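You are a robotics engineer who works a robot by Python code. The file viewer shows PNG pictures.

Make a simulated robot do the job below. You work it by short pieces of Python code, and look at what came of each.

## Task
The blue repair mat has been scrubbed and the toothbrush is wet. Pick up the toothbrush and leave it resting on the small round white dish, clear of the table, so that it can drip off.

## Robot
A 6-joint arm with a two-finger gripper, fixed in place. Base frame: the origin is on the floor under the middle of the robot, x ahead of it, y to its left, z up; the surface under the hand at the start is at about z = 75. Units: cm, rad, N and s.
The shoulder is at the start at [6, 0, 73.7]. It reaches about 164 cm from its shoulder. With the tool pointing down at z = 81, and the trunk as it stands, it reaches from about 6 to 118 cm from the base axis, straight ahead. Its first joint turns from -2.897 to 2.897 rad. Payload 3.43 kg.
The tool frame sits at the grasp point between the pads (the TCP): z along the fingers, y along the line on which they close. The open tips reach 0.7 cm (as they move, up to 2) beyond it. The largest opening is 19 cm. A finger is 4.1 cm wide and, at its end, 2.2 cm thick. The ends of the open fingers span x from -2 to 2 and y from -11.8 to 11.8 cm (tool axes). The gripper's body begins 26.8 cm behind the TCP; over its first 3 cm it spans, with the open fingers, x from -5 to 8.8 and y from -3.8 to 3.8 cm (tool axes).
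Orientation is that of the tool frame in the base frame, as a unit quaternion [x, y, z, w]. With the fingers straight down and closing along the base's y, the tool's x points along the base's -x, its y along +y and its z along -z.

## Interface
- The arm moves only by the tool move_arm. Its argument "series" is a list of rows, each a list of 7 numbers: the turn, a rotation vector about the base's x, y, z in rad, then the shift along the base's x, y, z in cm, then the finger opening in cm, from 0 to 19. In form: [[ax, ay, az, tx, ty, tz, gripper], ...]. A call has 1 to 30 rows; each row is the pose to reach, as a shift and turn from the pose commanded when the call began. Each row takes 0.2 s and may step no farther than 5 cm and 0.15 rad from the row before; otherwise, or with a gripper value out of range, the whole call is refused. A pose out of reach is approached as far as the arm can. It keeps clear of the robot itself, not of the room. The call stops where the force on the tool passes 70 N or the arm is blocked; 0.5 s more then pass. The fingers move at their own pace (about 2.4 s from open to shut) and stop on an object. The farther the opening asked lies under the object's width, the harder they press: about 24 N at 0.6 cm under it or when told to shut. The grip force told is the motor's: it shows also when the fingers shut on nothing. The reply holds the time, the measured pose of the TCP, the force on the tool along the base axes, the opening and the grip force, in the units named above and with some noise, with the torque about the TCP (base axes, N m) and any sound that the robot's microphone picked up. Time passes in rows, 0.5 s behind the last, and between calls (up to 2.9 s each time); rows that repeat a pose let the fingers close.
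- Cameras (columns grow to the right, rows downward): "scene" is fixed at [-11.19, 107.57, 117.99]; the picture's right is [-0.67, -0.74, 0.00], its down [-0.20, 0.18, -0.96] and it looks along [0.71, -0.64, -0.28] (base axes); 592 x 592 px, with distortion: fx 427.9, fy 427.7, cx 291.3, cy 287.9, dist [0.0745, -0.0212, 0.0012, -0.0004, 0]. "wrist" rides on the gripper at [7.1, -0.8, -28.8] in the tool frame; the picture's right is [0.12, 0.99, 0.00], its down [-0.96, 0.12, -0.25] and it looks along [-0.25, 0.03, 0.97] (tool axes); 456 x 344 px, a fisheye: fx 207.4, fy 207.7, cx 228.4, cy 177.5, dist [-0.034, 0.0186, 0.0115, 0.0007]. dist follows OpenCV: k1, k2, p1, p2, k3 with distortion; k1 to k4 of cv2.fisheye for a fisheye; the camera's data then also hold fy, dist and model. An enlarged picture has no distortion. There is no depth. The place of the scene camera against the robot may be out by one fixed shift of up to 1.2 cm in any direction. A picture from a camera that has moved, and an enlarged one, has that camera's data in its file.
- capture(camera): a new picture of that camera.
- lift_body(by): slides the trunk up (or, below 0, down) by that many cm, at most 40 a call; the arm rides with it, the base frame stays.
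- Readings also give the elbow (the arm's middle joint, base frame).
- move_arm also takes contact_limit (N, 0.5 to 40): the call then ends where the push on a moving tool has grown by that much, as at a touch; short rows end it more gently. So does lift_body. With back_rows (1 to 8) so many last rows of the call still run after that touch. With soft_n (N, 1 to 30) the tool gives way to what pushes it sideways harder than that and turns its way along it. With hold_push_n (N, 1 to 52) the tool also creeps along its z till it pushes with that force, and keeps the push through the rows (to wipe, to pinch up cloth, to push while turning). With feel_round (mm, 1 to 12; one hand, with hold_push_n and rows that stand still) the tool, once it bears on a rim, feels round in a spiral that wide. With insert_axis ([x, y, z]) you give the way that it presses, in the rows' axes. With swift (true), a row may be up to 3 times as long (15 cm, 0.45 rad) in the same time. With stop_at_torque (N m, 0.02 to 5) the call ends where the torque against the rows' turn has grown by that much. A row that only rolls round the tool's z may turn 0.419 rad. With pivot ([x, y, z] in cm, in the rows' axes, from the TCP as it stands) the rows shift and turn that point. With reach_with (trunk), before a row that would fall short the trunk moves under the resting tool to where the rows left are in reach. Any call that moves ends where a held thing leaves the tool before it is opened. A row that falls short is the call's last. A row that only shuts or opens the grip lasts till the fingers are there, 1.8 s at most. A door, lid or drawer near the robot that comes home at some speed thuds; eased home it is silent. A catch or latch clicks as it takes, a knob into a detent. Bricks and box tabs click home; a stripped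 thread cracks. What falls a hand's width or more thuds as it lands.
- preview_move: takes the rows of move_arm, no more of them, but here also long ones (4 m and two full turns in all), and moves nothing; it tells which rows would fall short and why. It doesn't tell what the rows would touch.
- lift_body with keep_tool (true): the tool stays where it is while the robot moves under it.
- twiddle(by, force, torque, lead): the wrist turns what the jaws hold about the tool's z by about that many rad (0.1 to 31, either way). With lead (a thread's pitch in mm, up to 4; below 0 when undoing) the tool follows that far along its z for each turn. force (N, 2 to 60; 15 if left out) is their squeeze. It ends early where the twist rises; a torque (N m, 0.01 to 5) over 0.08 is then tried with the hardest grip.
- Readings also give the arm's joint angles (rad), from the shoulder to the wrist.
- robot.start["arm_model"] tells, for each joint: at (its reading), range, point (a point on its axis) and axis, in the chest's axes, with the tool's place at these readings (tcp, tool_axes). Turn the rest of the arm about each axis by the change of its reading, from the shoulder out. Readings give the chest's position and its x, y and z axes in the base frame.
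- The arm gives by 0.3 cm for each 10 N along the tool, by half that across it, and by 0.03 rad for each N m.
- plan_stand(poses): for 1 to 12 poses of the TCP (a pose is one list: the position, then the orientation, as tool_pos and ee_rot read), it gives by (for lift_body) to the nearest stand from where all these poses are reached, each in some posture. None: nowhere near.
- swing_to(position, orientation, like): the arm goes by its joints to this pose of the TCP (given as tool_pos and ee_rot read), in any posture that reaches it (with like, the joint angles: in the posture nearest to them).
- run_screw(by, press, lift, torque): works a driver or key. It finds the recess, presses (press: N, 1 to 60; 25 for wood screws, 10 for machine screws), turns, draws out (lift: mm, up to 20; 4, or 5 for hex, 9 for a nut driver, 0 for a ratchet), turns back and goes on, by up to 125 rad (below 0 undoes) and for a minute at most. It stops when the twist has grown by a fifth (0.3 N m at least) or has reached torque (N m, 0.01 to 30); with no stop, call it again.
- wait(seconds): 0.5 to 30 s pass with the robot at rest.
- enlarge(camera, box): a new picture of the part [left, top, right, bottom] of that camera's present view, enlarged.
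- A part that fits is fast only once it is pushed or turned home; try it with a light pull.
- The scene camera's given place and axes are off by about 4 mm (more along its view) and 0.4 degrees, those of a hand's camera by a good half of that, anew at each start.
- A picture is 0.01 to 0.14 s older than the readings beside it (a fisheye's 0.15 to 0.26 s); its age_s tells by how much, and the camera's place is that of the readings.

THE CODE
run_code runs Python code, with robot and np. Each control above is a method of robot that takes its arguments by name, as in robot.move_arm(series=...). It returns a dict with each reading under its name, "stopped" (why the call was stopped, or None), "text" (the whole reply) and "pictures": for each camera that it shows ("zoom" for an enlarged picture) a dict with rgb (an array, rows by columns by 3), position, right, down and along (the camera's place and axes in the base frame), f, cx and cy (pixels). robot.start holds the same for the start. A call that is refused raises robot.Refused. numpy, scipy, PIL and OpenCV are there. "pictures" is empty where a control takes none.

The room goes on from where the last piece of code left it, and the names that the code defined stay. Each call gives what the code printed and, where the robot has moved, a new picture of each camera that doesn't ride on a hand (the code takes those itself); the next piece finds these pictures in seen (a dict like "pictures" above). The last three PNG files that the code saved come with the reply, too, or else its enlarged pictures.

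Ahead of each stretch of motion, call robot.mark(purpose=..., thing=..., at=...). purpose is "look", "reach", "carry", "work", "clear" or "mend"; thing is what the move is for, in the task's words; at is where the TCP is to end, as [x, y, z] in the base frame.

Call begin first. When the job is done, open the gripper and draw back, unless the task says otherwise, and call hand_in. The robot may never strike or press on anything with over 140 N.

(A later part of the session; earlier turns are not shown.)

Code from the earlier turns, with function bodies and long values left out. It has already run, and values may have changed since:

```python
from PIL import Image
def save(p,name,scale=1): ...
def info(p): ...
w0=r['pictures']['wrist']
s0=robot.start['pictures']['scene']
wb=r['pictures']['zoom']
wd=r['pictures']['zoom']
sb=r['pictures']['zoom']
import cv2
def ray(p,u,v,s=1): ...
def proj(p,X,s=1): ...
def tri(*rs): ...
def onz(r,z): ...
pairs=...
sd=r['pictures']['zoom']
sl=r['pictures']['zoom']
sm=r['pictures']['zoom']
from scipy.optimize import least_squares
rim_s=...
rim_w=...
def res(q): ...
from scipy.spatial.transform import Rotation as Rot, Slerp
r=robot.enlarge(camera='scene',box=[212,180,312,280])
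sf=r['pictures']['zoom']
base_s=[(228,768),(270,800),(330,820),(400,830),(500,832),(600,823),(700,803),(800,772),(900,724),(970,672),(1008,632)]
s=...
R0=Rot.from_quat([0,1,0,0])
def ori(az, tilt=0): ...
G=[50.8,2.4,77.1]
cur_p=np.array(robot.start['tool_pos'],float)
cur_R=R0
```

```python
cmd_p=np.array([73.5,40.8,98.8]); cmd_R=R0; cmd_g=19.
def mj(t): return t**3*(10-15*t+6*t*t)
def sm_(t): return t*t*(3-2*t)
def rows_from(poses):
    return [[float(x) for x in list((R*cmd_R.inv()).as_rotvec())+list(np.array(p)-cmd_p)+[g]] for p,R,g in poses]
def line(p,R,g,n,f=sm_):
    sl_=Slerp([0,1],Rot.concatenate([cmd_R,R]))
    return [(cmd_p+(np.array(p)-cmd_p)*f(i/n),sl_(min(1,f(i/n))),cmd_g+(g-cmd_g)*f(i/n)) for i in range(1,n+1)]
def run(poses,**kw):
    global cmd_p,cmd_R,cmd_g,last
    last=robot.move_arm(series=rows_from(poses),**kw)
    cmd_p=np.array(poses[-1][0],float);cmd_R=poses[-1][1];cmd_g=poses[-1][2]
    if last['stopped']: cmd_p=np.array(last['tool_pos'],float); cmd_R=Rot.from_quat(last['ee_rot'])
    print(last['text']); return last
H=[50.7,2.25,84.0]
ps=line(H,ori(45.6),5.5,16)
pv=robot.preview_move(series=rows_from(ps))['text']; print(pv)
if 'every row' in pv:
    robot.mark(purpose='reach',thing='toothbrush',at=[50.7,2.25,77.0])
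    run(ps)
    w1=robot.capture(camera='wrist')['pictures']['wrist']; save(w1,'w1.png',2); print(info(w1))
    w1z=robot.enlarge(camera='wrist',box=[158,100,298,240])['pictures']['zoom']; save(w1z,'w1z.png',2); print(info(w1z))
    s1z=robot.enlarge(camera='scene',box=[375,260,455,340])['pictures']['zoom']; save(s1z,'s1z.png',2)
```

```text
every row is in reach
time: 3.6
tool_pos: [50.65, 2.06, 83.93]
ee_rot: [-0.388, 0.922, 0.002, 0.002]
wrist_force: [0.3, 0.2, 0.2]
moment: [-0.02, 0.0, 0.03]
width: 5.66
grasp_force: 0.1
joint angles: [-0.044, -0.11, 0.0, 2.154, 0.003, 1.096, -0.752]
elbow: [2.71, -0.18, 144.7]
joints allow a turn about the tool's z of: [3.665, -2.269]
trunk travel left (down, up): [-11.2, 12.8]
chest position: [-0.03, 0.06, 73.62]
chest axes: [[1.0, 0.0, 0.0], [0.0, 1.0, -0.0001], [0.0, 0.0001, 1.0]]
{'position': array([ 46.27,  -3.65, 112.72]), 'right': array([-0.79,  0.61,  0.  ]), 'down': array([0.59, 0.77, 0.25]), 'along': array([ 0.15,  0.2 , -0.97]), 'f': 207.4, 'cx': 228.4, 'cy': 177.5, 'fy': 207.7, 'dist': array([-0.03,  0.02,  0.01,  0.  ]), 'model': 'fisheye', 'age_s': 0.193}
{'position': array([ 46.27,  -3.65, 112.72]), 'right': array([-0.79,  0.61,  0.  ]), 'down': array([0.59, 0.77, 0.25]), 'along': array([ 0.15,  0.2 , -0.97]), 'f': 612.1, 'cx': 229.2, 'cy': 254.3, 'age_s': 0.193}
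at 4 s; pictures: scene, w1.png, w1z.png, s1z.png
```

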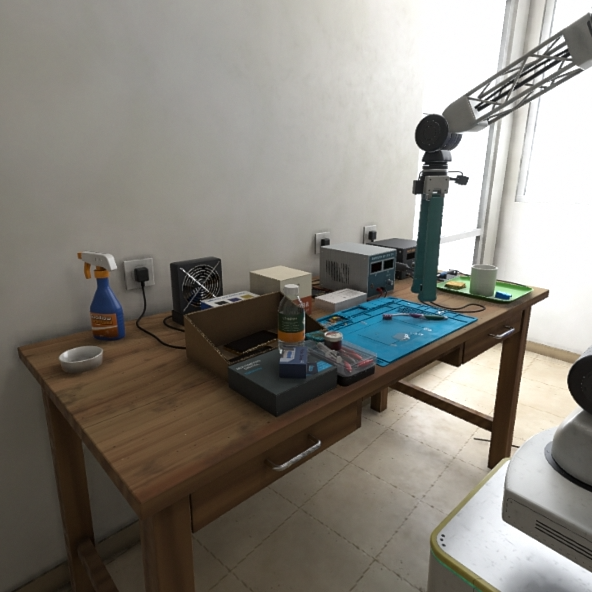

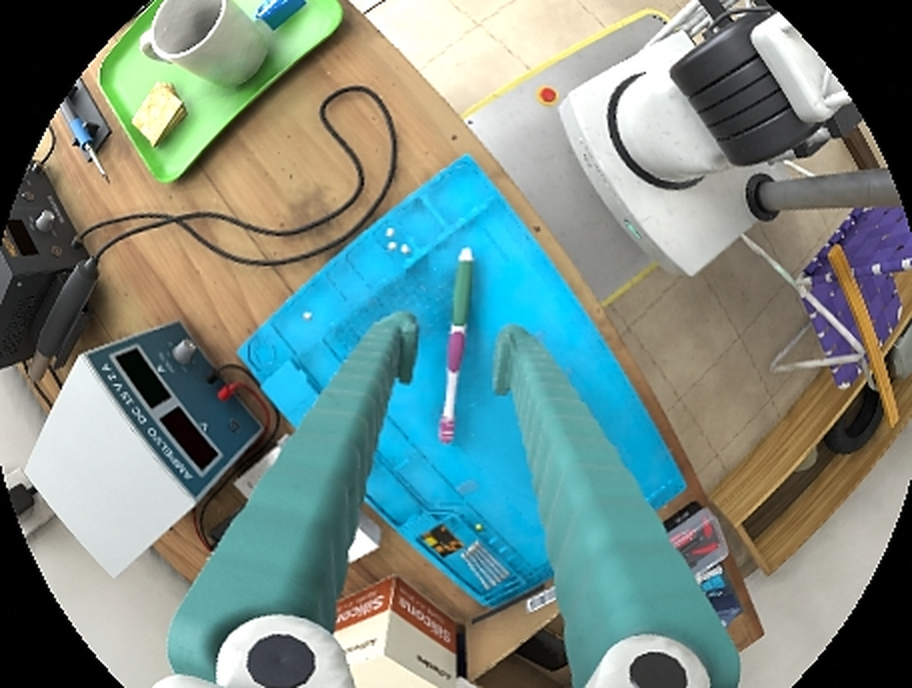

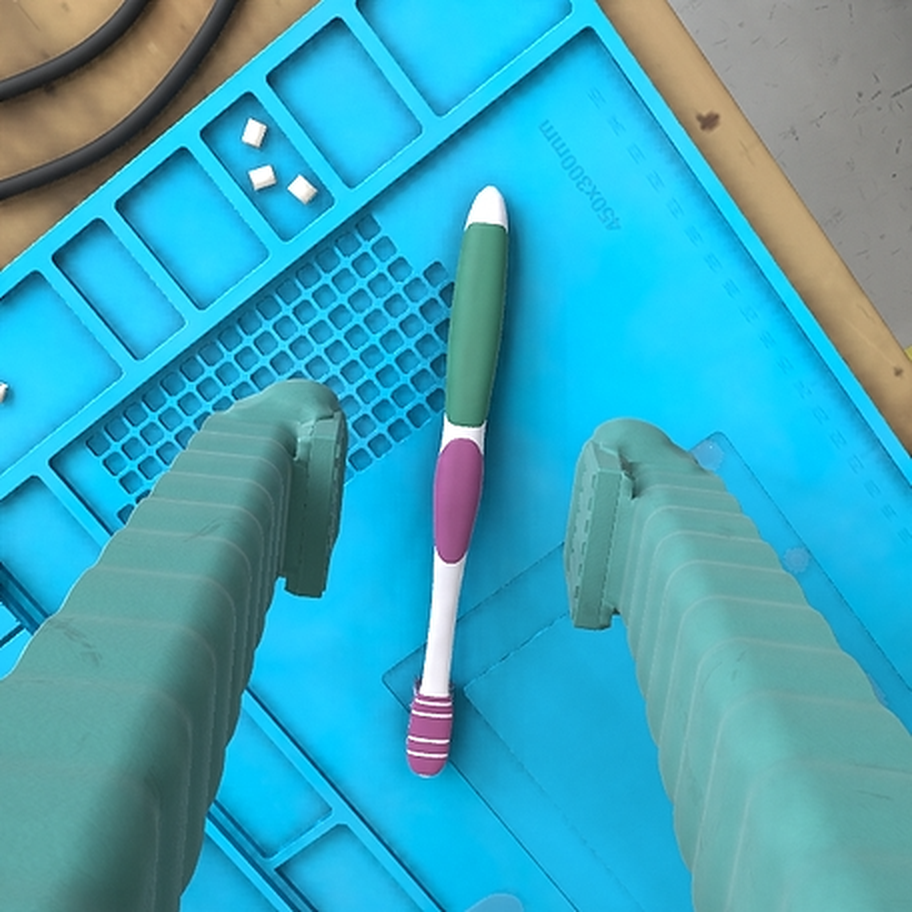

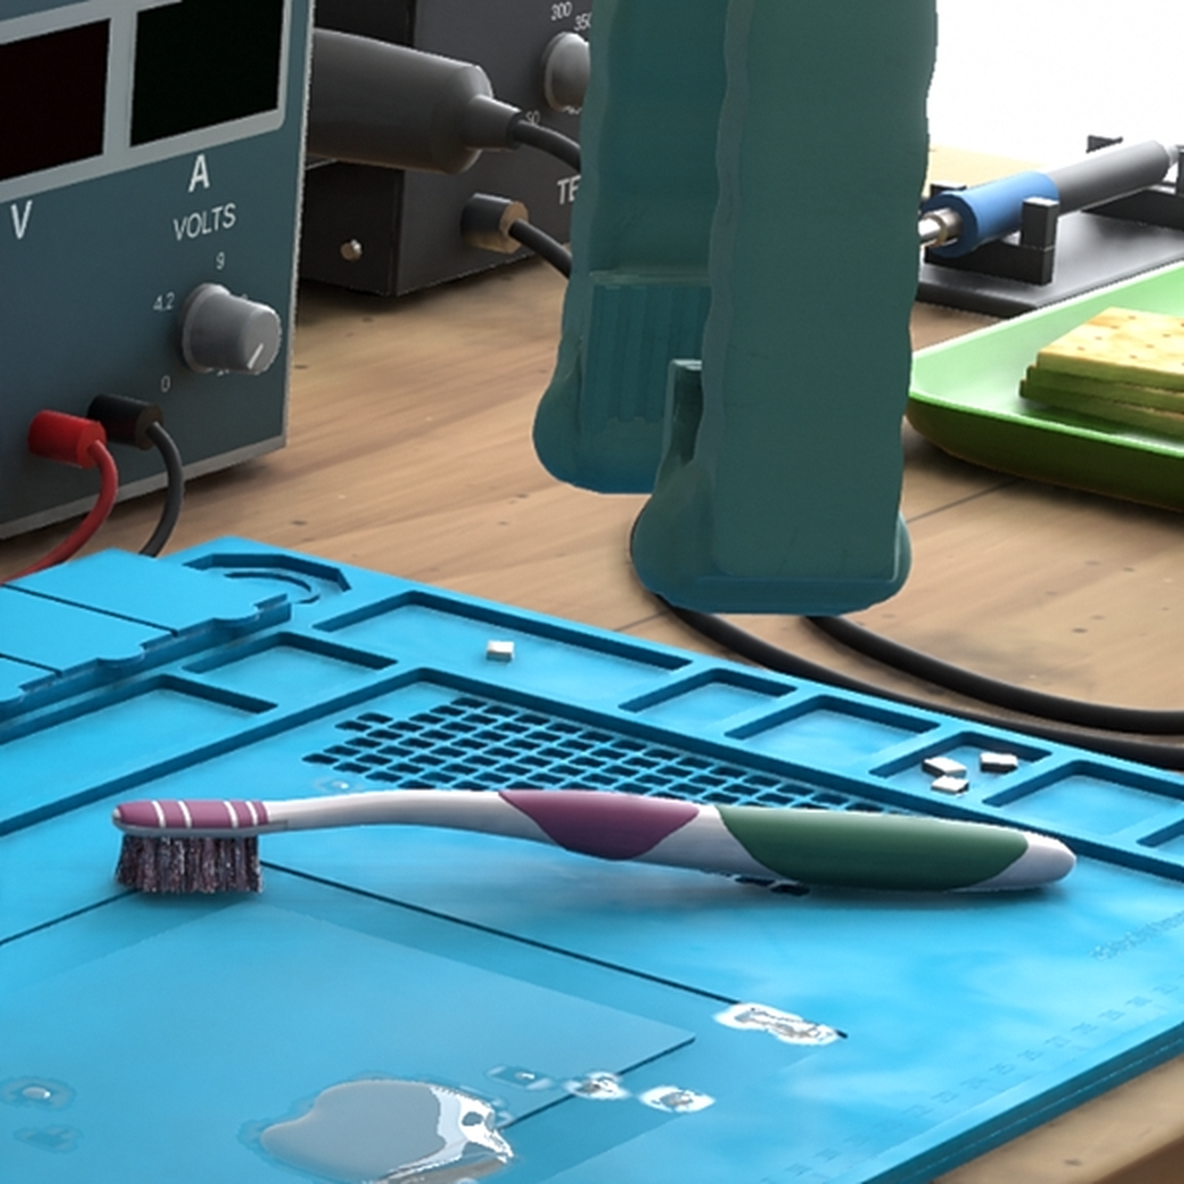

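```python
w1pts={'tail':(490,185),'headtip':(426,778),'green/white top':(465,425),'pink start top':(463,438),'pink end':(451,563),'head start':(433,695),'chip2':(302,188),'chip3':(253,131),'chip4':(261,177),'linecorner':(721,432)}
for k,uv in w1pts.items():
    a,b=pairs[k]
    X1,e1=tri(ray(wb,*a,2),ray(w1z,*uv,2)); X2,e2=tri(ray(sb,*b,2),ray(w1z,*uv,2))
    print(k,'ww',X1,round(np.linalg.norm(e1[0]),2),'sw',X2,round(np.linalg.norm(e2[0]),2))
tp=np.array(last['tool_pos']);tR=Rot.from_quat(last['ee_rot'])
def T(x): return tp+tR.apply(x)
print('tips scene',proj(s1z,[T([0,3.9,2]),T([0,-3.9,2]),T([2.05,3.9,1.2]),T([-2.05,3.9,1.2])],2))
print('wrist',proj(w1z,[T([0,0,0]),T([-1,2.83,-1.5]),T([-1,-2.83,-1.5]),T([1,2.83,-1.5]),T([1,-2.83,-1.5]),T([0,2.83,1]),T([0,-2.83,1]),T([2.05,3.9,1.2]),T([2.05,-3.9,1.2])],2))
s1b=robot.enlarge(camera='scene',box=[379,296,449,336])['pictures']['zoom']
w1b=robot.enlarge(camera='wrist',box=[175,120,280,225])['pictures']['zoom']; save(w1b,'w1b.png',3)
# side view rectified on the brush's vertical plane
A=onz(ray(w1z,490,185,2),75.5);B=onz(ray(w1z,426,778,2),76.2); u=(B-A);u[2]=0;L=np.linalg.norm(u);u/=L;print(A,B,L,np.degrees(np.arctan2(u[1],u[0])))
ss=np.arange(-1,20,1/60.);zz=np.arange(78.5,73.5,-1/60.)
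S,Z=np.meshgrid(ss,zz);P=np.stack([A[0]+S*u[0],A[1]+S*u[1],Z],-1).reshape(-1,3)
uv=proj(s1b,P).reshape(*S.shape,2).astype(np.float32)
im=cv2.remap(np.asarray(s1b['rgb']).astype(np.uint8),uv[...,0],uv[...,1],cv2.INTER_CUBIC)
for s_ in range(0,20): 
    x=int((s_+1)*60); cv2.line(im,(x,0),(x,15),(255,0,0),1); cv2.putText(im,str(s_),(x-5,30),0,.5,(255,0,0))
    for z_ in (74,75,76,77,78): cv2.circle(im,(x,int((78.5-z_)*60)),1,(255,0,0),-1)
Image.fromarray(im).save('side.png')
```

```text
tail ww [45.36 -3.2  75.61] 0.03 sw [45.2  -3.32 75.68] 0.21
headtip ww [58.44 10.35 76.28] 0.06 sw [58.07 10.14 76.52] 0.26
green/white top ww [50.14  1.89 76.56] 0.1 sw [50.02  1.73 76.72] 0.2
pink start top ww [50.45  2.15 76.6 ] 0.07 sw [50.3   2.   76.72] 0.21
pink end ww [53.23  4.86 76.98] 0.12 sw [52.91  4.79 77.  ] 0.22
head start ww [56.32  8.14 76.53] 0.02 sw [56.07  7.94 76.76] 0.22
chip2 ww [49.83 -6.54 75.24] 0.01 sw [49.68 -6.62 75.33] 0.18
chip3 ww [49.95 -8.66 75.29] 0.0 sw [49.79 -8.73 75.31] 0.17
chip4 ww [50.57 -7.51 75.32] 0.02 sw [50.4  -7.61 75.32] 0.21
linecorner ww [44.21  7.14 75.05] 0.03 sw [44.    7.02 75.13] 0.22
tips scene [[742.29 605.62]
 [640.44 486.42]
 [857.74 566.45]
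 [634.76 562.71]]
wrist [[458.15 498.6 ]
 [573.67 568.97]
 [331.86 541.75]
 [585.83 485.99]
 [339.85 457.82]
 [570.18 501.9 ]
 [345.59 476.27]
 [623.52 425.37]
 [310.96 389.09]]
[45.39 -3.21 75.5 ] [58.41 10.4  76.2 ] 18.840468118620784 46.26708459581738
at 4 s; pictures: w1b.png, side.png
```

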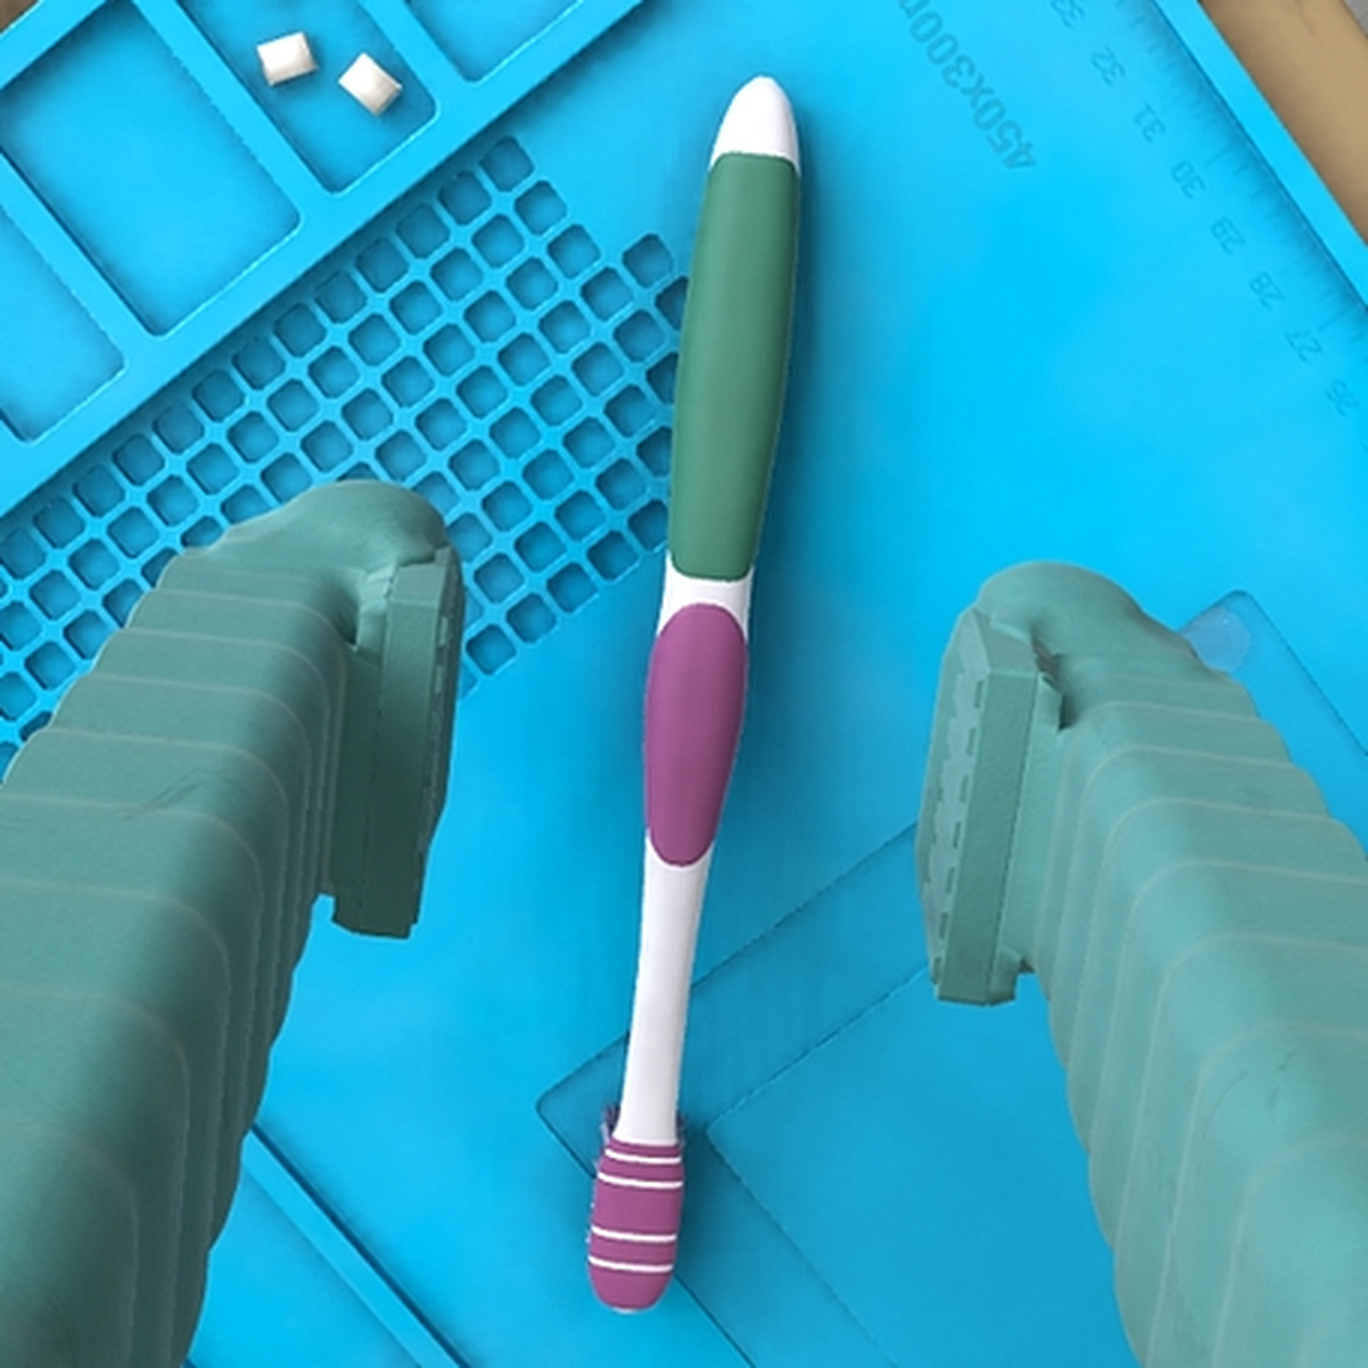

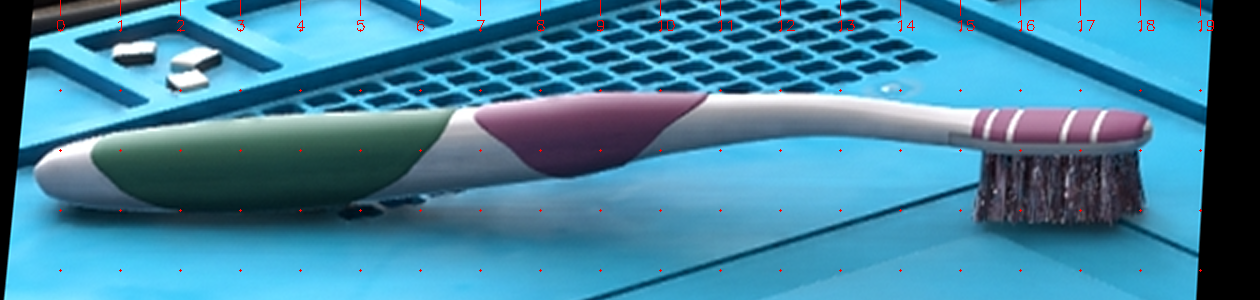

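```python
cmd_p=np.array(last['tool_pos'],float)+np.array([0,0.05,0.02])
G=A+8.0*u; G[2]=77.12; print(G)
robot.mark(purpose='reach',thing='toothbrush',at=[float(x) for x in G])
run(line(G,ori(46.2),3.6,10),contact_limit=3)
s2z=robot.enlarge(camera='scene',box=[379,275,449,335])['pictures']['zoom']; save(s2z,'s2z.png',2)
w2z=robot.enlarge(camera='wrist',box=[158,110,298,250])['pictures']['zoom']; save(w2z,'w2z.png',2)
```

```text
[50.92  2.57 77.12]
time: 7.3
tool_pos: [50.84, 2.68, 77.4]
ee_rot: [-0.39, 0.921, 0.0, -0.001]
wrist_force: [-0.1, 0.2, 0.7]
moment: [-0.01, 0.0, 0.0]
width: 3.75
grasp_force: 0.0
joint angles: [-0.061, -0.061, 0.0, 2.25, -0.002, 0.953, -0.738]
elbow: [6.51, 0.01, 144.7]
joints allow a turn about the tool's z of: [3.665, -2.269]
trunk travel left (down, up): [-11.2, 12.8]
chest position: [-0.03, 0.06, 73.62]
chest axes: [[1.0, 0.0, 0.0], [0.0, 1.0, -0.0001], [0.0, 0.0001, 1.0]]
stopped in row 10: the force on the tool changed by as much as was asked; the commanded pose now lies on the row's line, as far along as the tool got
at 7 s; pictures: scene, s2z.png, w2z.png
```

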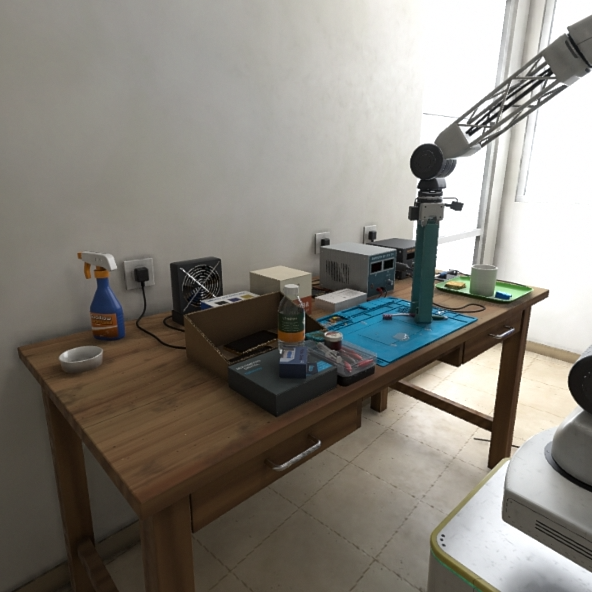

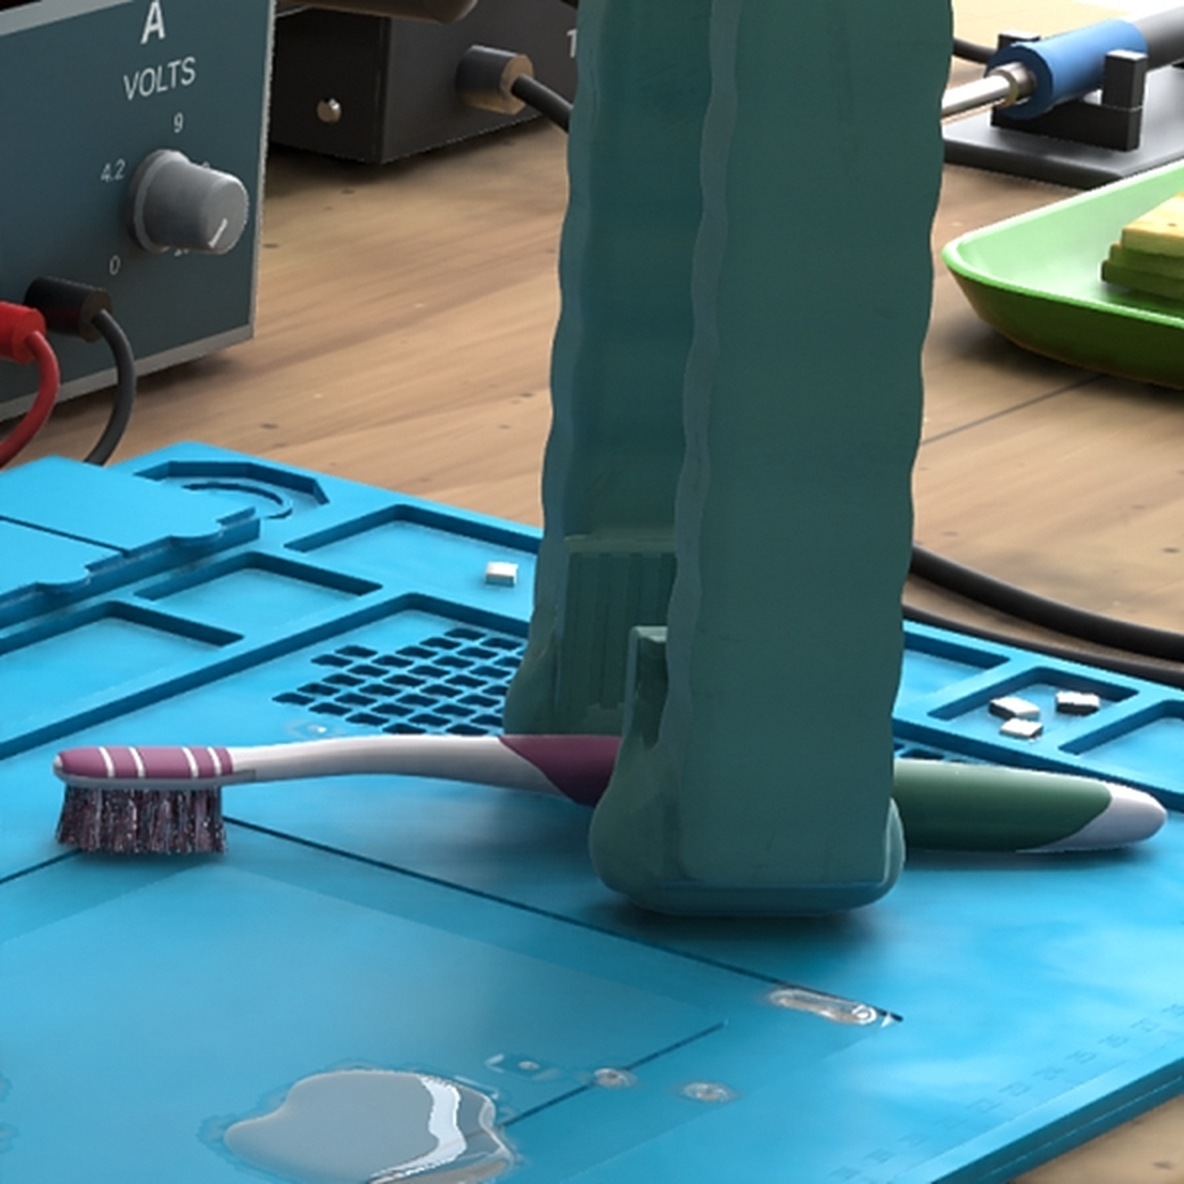

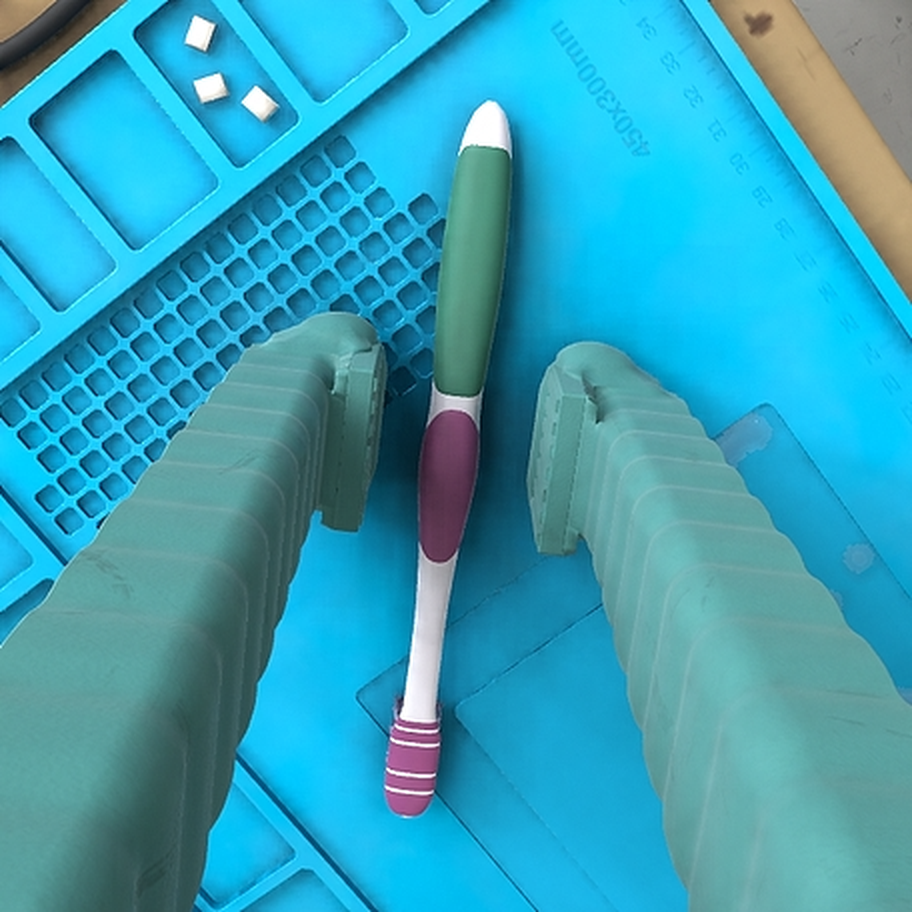

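```python
cmd_g=3.6
robot.mark(purpose='reach',thing='toothbrush',at=[float(x) for x in cmd_p])
run([(cmd_p+np.array([0,0,0.02]),cmd_R,0.7)])
s3z=robot.enlarge(camera='scene',box=[379,275,449,335])['pictures']['zoom']; save(s3z,'s3z.png',2)
w3z=robot.enlarge(camera='wrist',box=[158,110,298,250])['pictures']['zoom']; save(w3z,'w3z.png',2)
r3=last
```

```text
time: 8.8
tool_pos: [50.85, 2.67, 77.39]
ee_rot: [-0.393, 0.919, 0.0, -0.001]
wrist_force: [0.4, -0.7, 0.2]
moment: [0.0, -0.01, 0.02]
width: 1.36
grasp_force: 23.4
joint angles: [-0.061, -0.061, 0.0, 2.25, -0.002, 0.953, -0.747]
elbow: [6.51, 0.01, 144.7]
joints allow a turn about the tool's z of: [3.665, -2.269]
trunk travel left (down, up): [-11.2, 12.8]
chest position: [-0.03, 0.06, 73.62]
chest axes: [[1.0, 0.0, 0.0], [0.0, 1.0, -0.0001], [0.0, 0.0001, 1.0]]
at 9 s; pictures: scene, s3z.png, w3z.png
```

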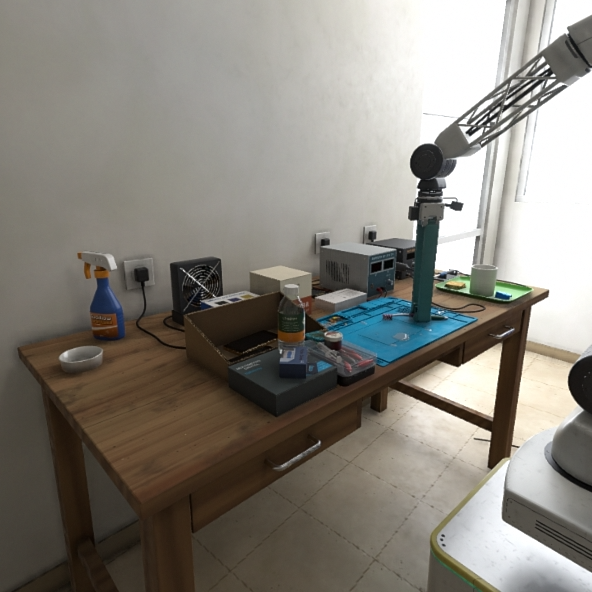

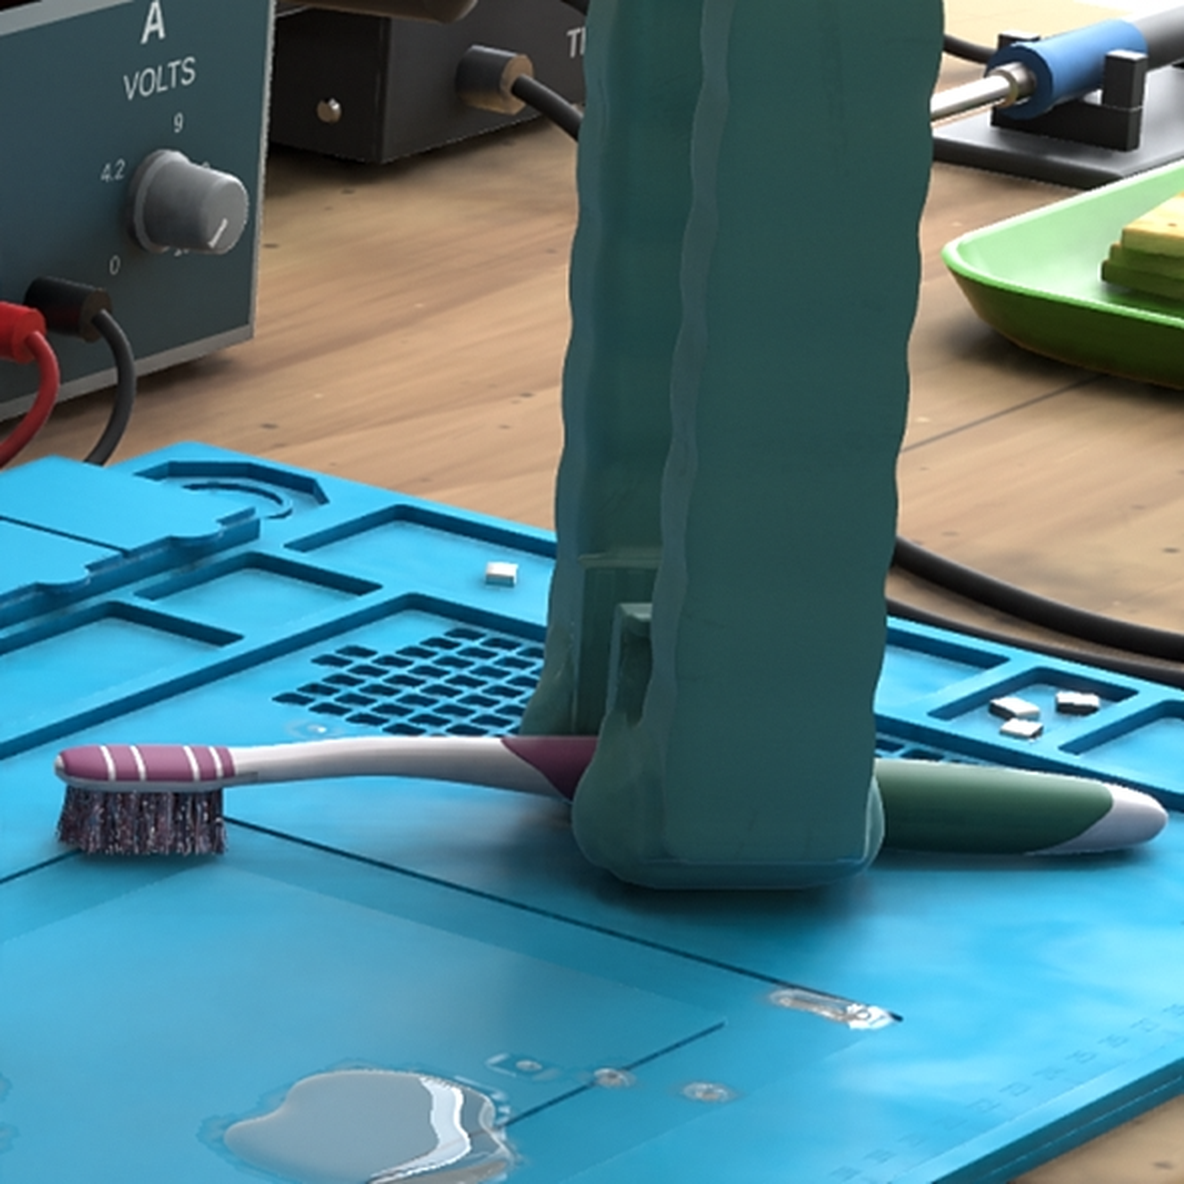

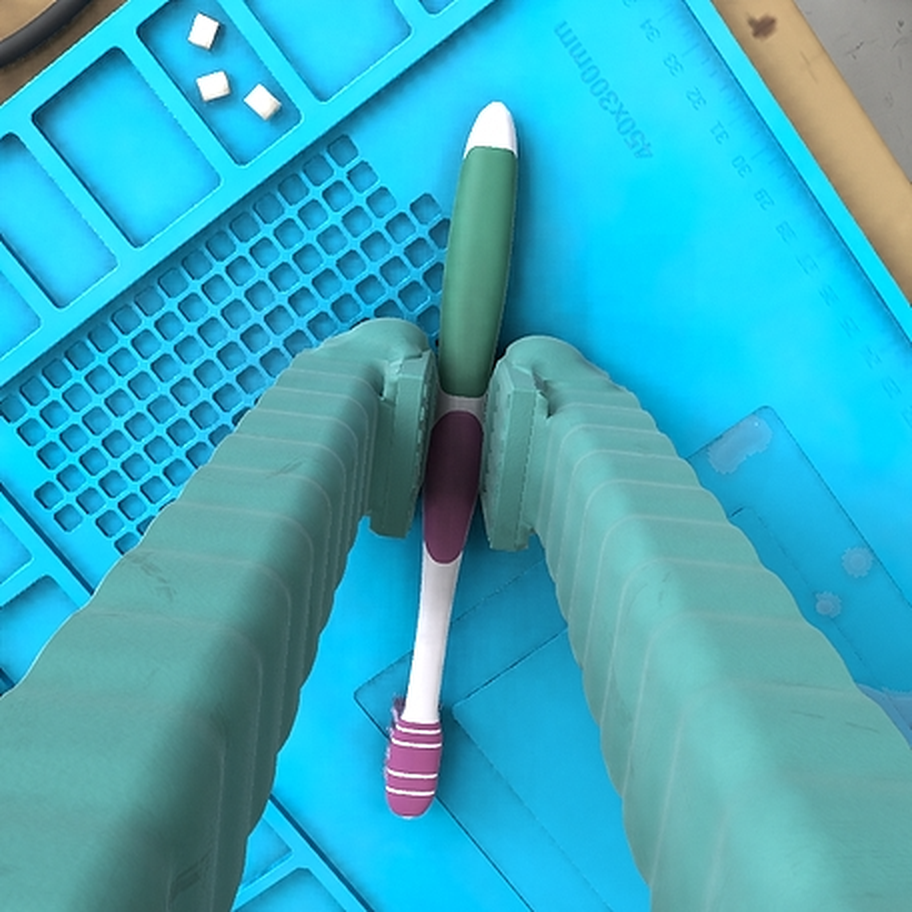

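```python
robot.mark(purpose='carry',thing='toothbrush',at=[50.85,2.67,88.9])
last=robot.lift_body(by=11.5); print(last['text'])
cmd_p=np.array(last['tool_pos'],float); cmd_R=Rot.from_quat(last['ee_rot']); r4=last
c=proj(s0,cmd_p)[0]
s4z=robot.enlarge(camera='scene',box=[int(c[0]-42),int(c[1]-35),int(c[0]+32),int(c[1]+35)])['pictures']['zoom']; save(s4z,'s4z.png',2)
w4z=robot.enlarge(camera='wrist',box=[158,110,298,250])['pictures']['zoom']; save(w4z,'w4z.png',2)
```

```text
time: 10.8
tool_pos: [50.94, 2.7, 88.79]
ee_rot: [-0.393, 0.919, 0.0, -0.001]
wrist_force: [-0.5, 0.3, -0.2]
moment: [-0.01, -0.02, 0.0]
width: 1.34
grasp_force: 23.7
joint angles: [-0.063, -0.061, 0.0, 2.25, -0.002, 0.953, -0.745]
elbow: [6.48, -0.09, 156.12]
trunk travel left (down, up): [-22.7, 1.3]
chest position: [0.07, 0.04, 85.15]
chest axes: [[1.0, 0.0, 0.0], [0.0, 1.0, -0.0001], [0.0, 0.0001, 1.0]]
at 11 s; pictures: scene, s4z.png, w4z.png
```

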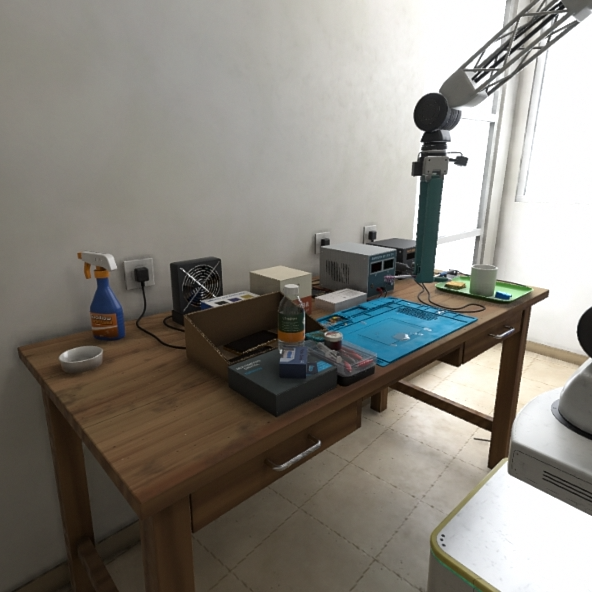

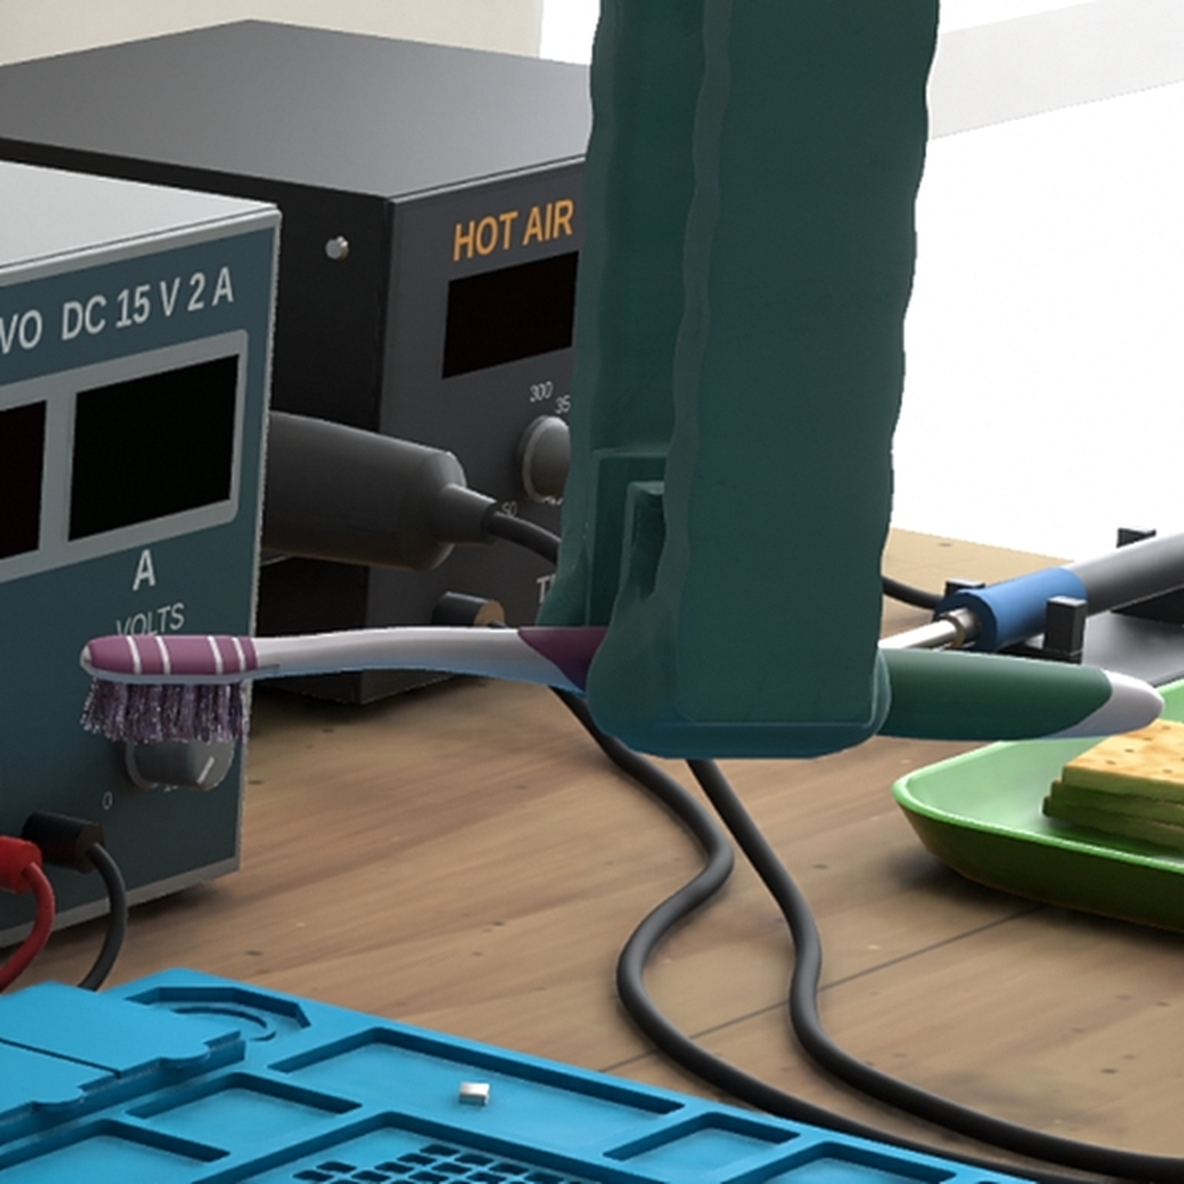

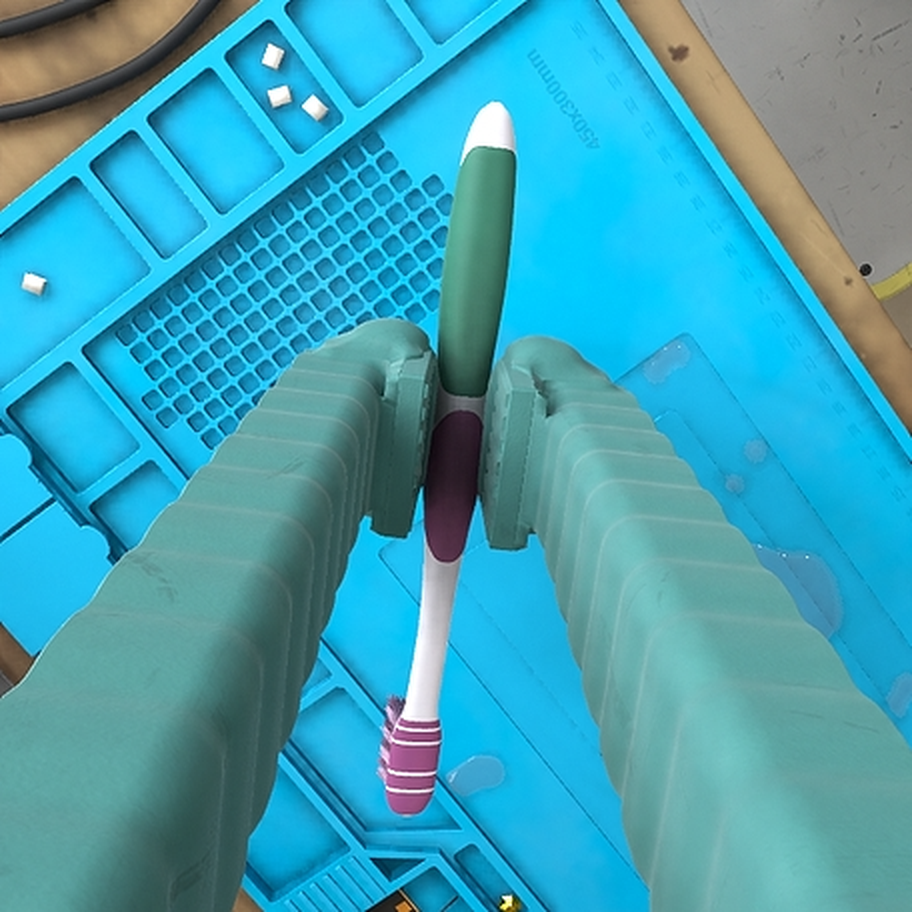

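```python
rr=robot.enlarge(camera='wrist',box=[158,110,298,250]); print(rr['text'][:300]); w4b=rr['pictures']['zoom']
im=np.concatenate([np.asarray(p['rgb'])[320:420,175:240] for p in (w2z,w3z,w4z,w4b)],1)
Image.fromarray(im.astype(np.uint8)).resize((260*5,500),Image.LANCZOS).save('cmp.png')
def ori(az,tilt=0,roll=0):
    # roll>0: fingers point to the left of the head direction
    return Rot.from_euler('z',az,degrees=True)*Rot.from_euler('y',tilt,degrees=True)*Rot.from_euler('x',roll,degrees=True)*R0
from scipy.interpolate import CubicSpline
Hd=np.array([86.6,83.2,85.0])
wp=np.array([cmd_p,[56.5,17,94.5],[67,42,97],[77,67,94.5],[84.3,80,89],Hd])
d=np.r_[0,np.cumsum(np.linalg.norm(np.diff(wp,axis=0),axis=1))]; cs=CubicSpline(d/d[-1],wp,bc_type='natural')
n=30
v=np.minimum(1,np.minimum((np.arange(n)+.5)/6,(n-np.arange(n)-.5)/8)); v=sm_(v); f=np.cumsum(v)/v.sum()
AZ=-90
ps=[(cs(t),ori(46.3+(AZ-46.3)*t,8*t,10*t),0.7) for t in f]
print(max(np.linalg.norm(ps[i+1][0]-ps[i][0]) for i in range(n-1)),max((ps[i+1][1]*ps[i][1].inv()).magnitude() for i in range(n-1)))
for p,R,g in ps[::3]+ps[-1:]: print(p,p+R.apply([-10.8,0,2.4]),p+R.apply([8,0,2.4]))
print(robot.preview_move(series=rows_from(ps))['text'])
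print(robot.plan_stand(poses=[list(Hd)+list(ps[-1][1].as_quat())])['text'])
```

```text
2.97 times; it has an f, cx and cy of its own
4.136209512343482 0.10472815113780506
[50.97  2.77 88.82] [58.44 10.56 86.42] [45.43 -3.   86.42]
[52.49  6.78 90.63] [60.81 13.63 88.15] [46.27  1.71 88.28]
[56.37 16.69 94.41] [66.26 20.89 91.75] [48.91 13.67 92.21]
[60.98 27.58 96.53] [71.62 28.6  93.68] [52.9  27.02 94.48]
[65.68 38.71 97.04] [76.08 36.5  94.  ] [57.8  40.71 95.14]
[70.   49.89 96.66] [79.21 44.68 93.43] [63.11 54.26 94.91]
[74.33 61.   95.51] [81.51 53.31 92.1 ] [69.12 67.33 93.92]
[79.5  71.94 93.34] [84.02 62.5  89.74] [76.51 79.6  91.9 ]
[84.41 80.17 88.83] [86.23 69.92 85.07] [83.67 88.38 87.54]
[86.43 82.98 85.31] [86.96 72.61 81.48] [86.76 91.23 84.08]
[86.6 83.2 85. ] [87.02 72.83 81.16] [87.02 91.45 83.77]
every row is in reach
by: 0.0
at 11 s; pictures: scene, cmp.png
```

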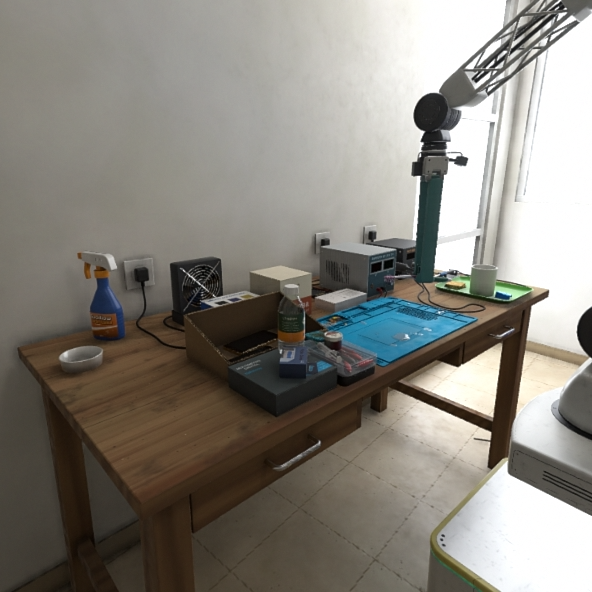

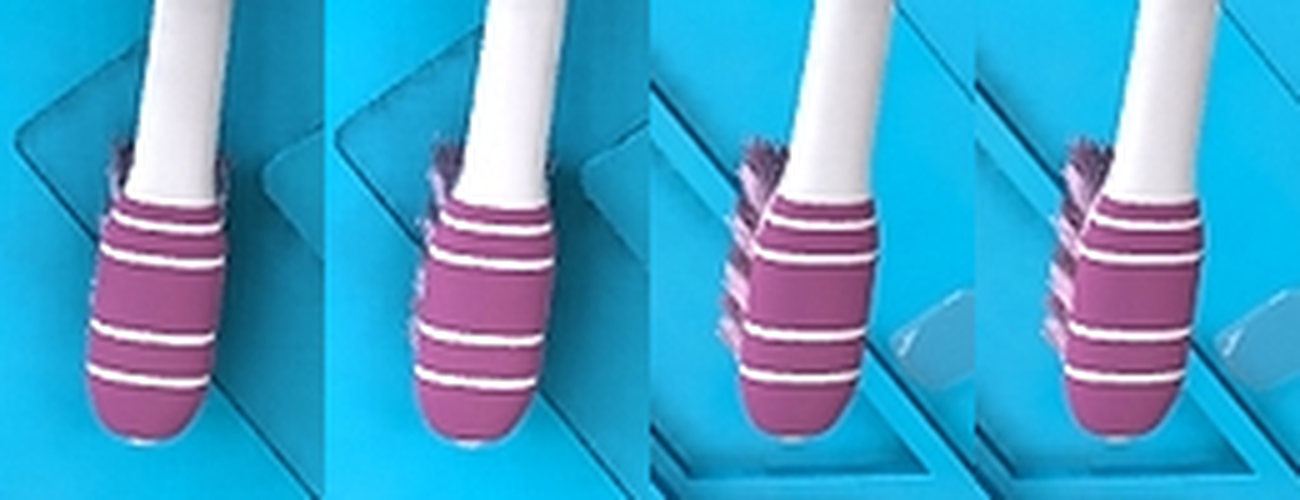

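```python
robot.mark(purpose='carry',thing='toothbrush',at=[86.6,83.2,79.0])
run(ps); r5=last
def shots(tag):
    a=robot.enlarge(camera='scene',box=[30,305,135,385])['pictures']['zoom']; save(a,'s%s.png'%tag,2)
    b=robot.enlarge(camera='wrist',box=[158,110,298,250])['pictures']['zoom']; save(b,'w%sz.png'%tag,2)
    return a,b
w5=robot.capture(camera='wrist')['pictures']['wrist']; save(w5,'w5.png',2)
s5z,w5z=shots('5')
```

```text
time: 12.5
tool_pos: [54.75, 13.48, 93.31]
ee_rot: [-0.244, 0.97, 0.003, -0.013]
wrist_force: [0.0, -0.4, -0.2]
moment: [0.08, -0.03, -0.02]
width: 0.73
grasp_force: 0.1
joint angles: [-0.262, -0.002, 0.0, 2.087, 0.009, 1.08, -0.234]
elbow: [10.32, 1.25, 155.93]
joints allow a turn about the tool's z of: [3.142, -2.793]
trunk travel left (down, up): [-22.7, 1.3]
chest position: [0.06, 0.04, 85.15]
chest axes: [[1.0, -0.0001, 0.0], [0.0001, 1.0, -0.0001], [0.0, 0.0001, 1.0]]
stopped in row 7: the held thing left the tool; the commanded pose is now the measured one
at 13 s; pictures: scene, w5.png, s5.png, w5z.png
```

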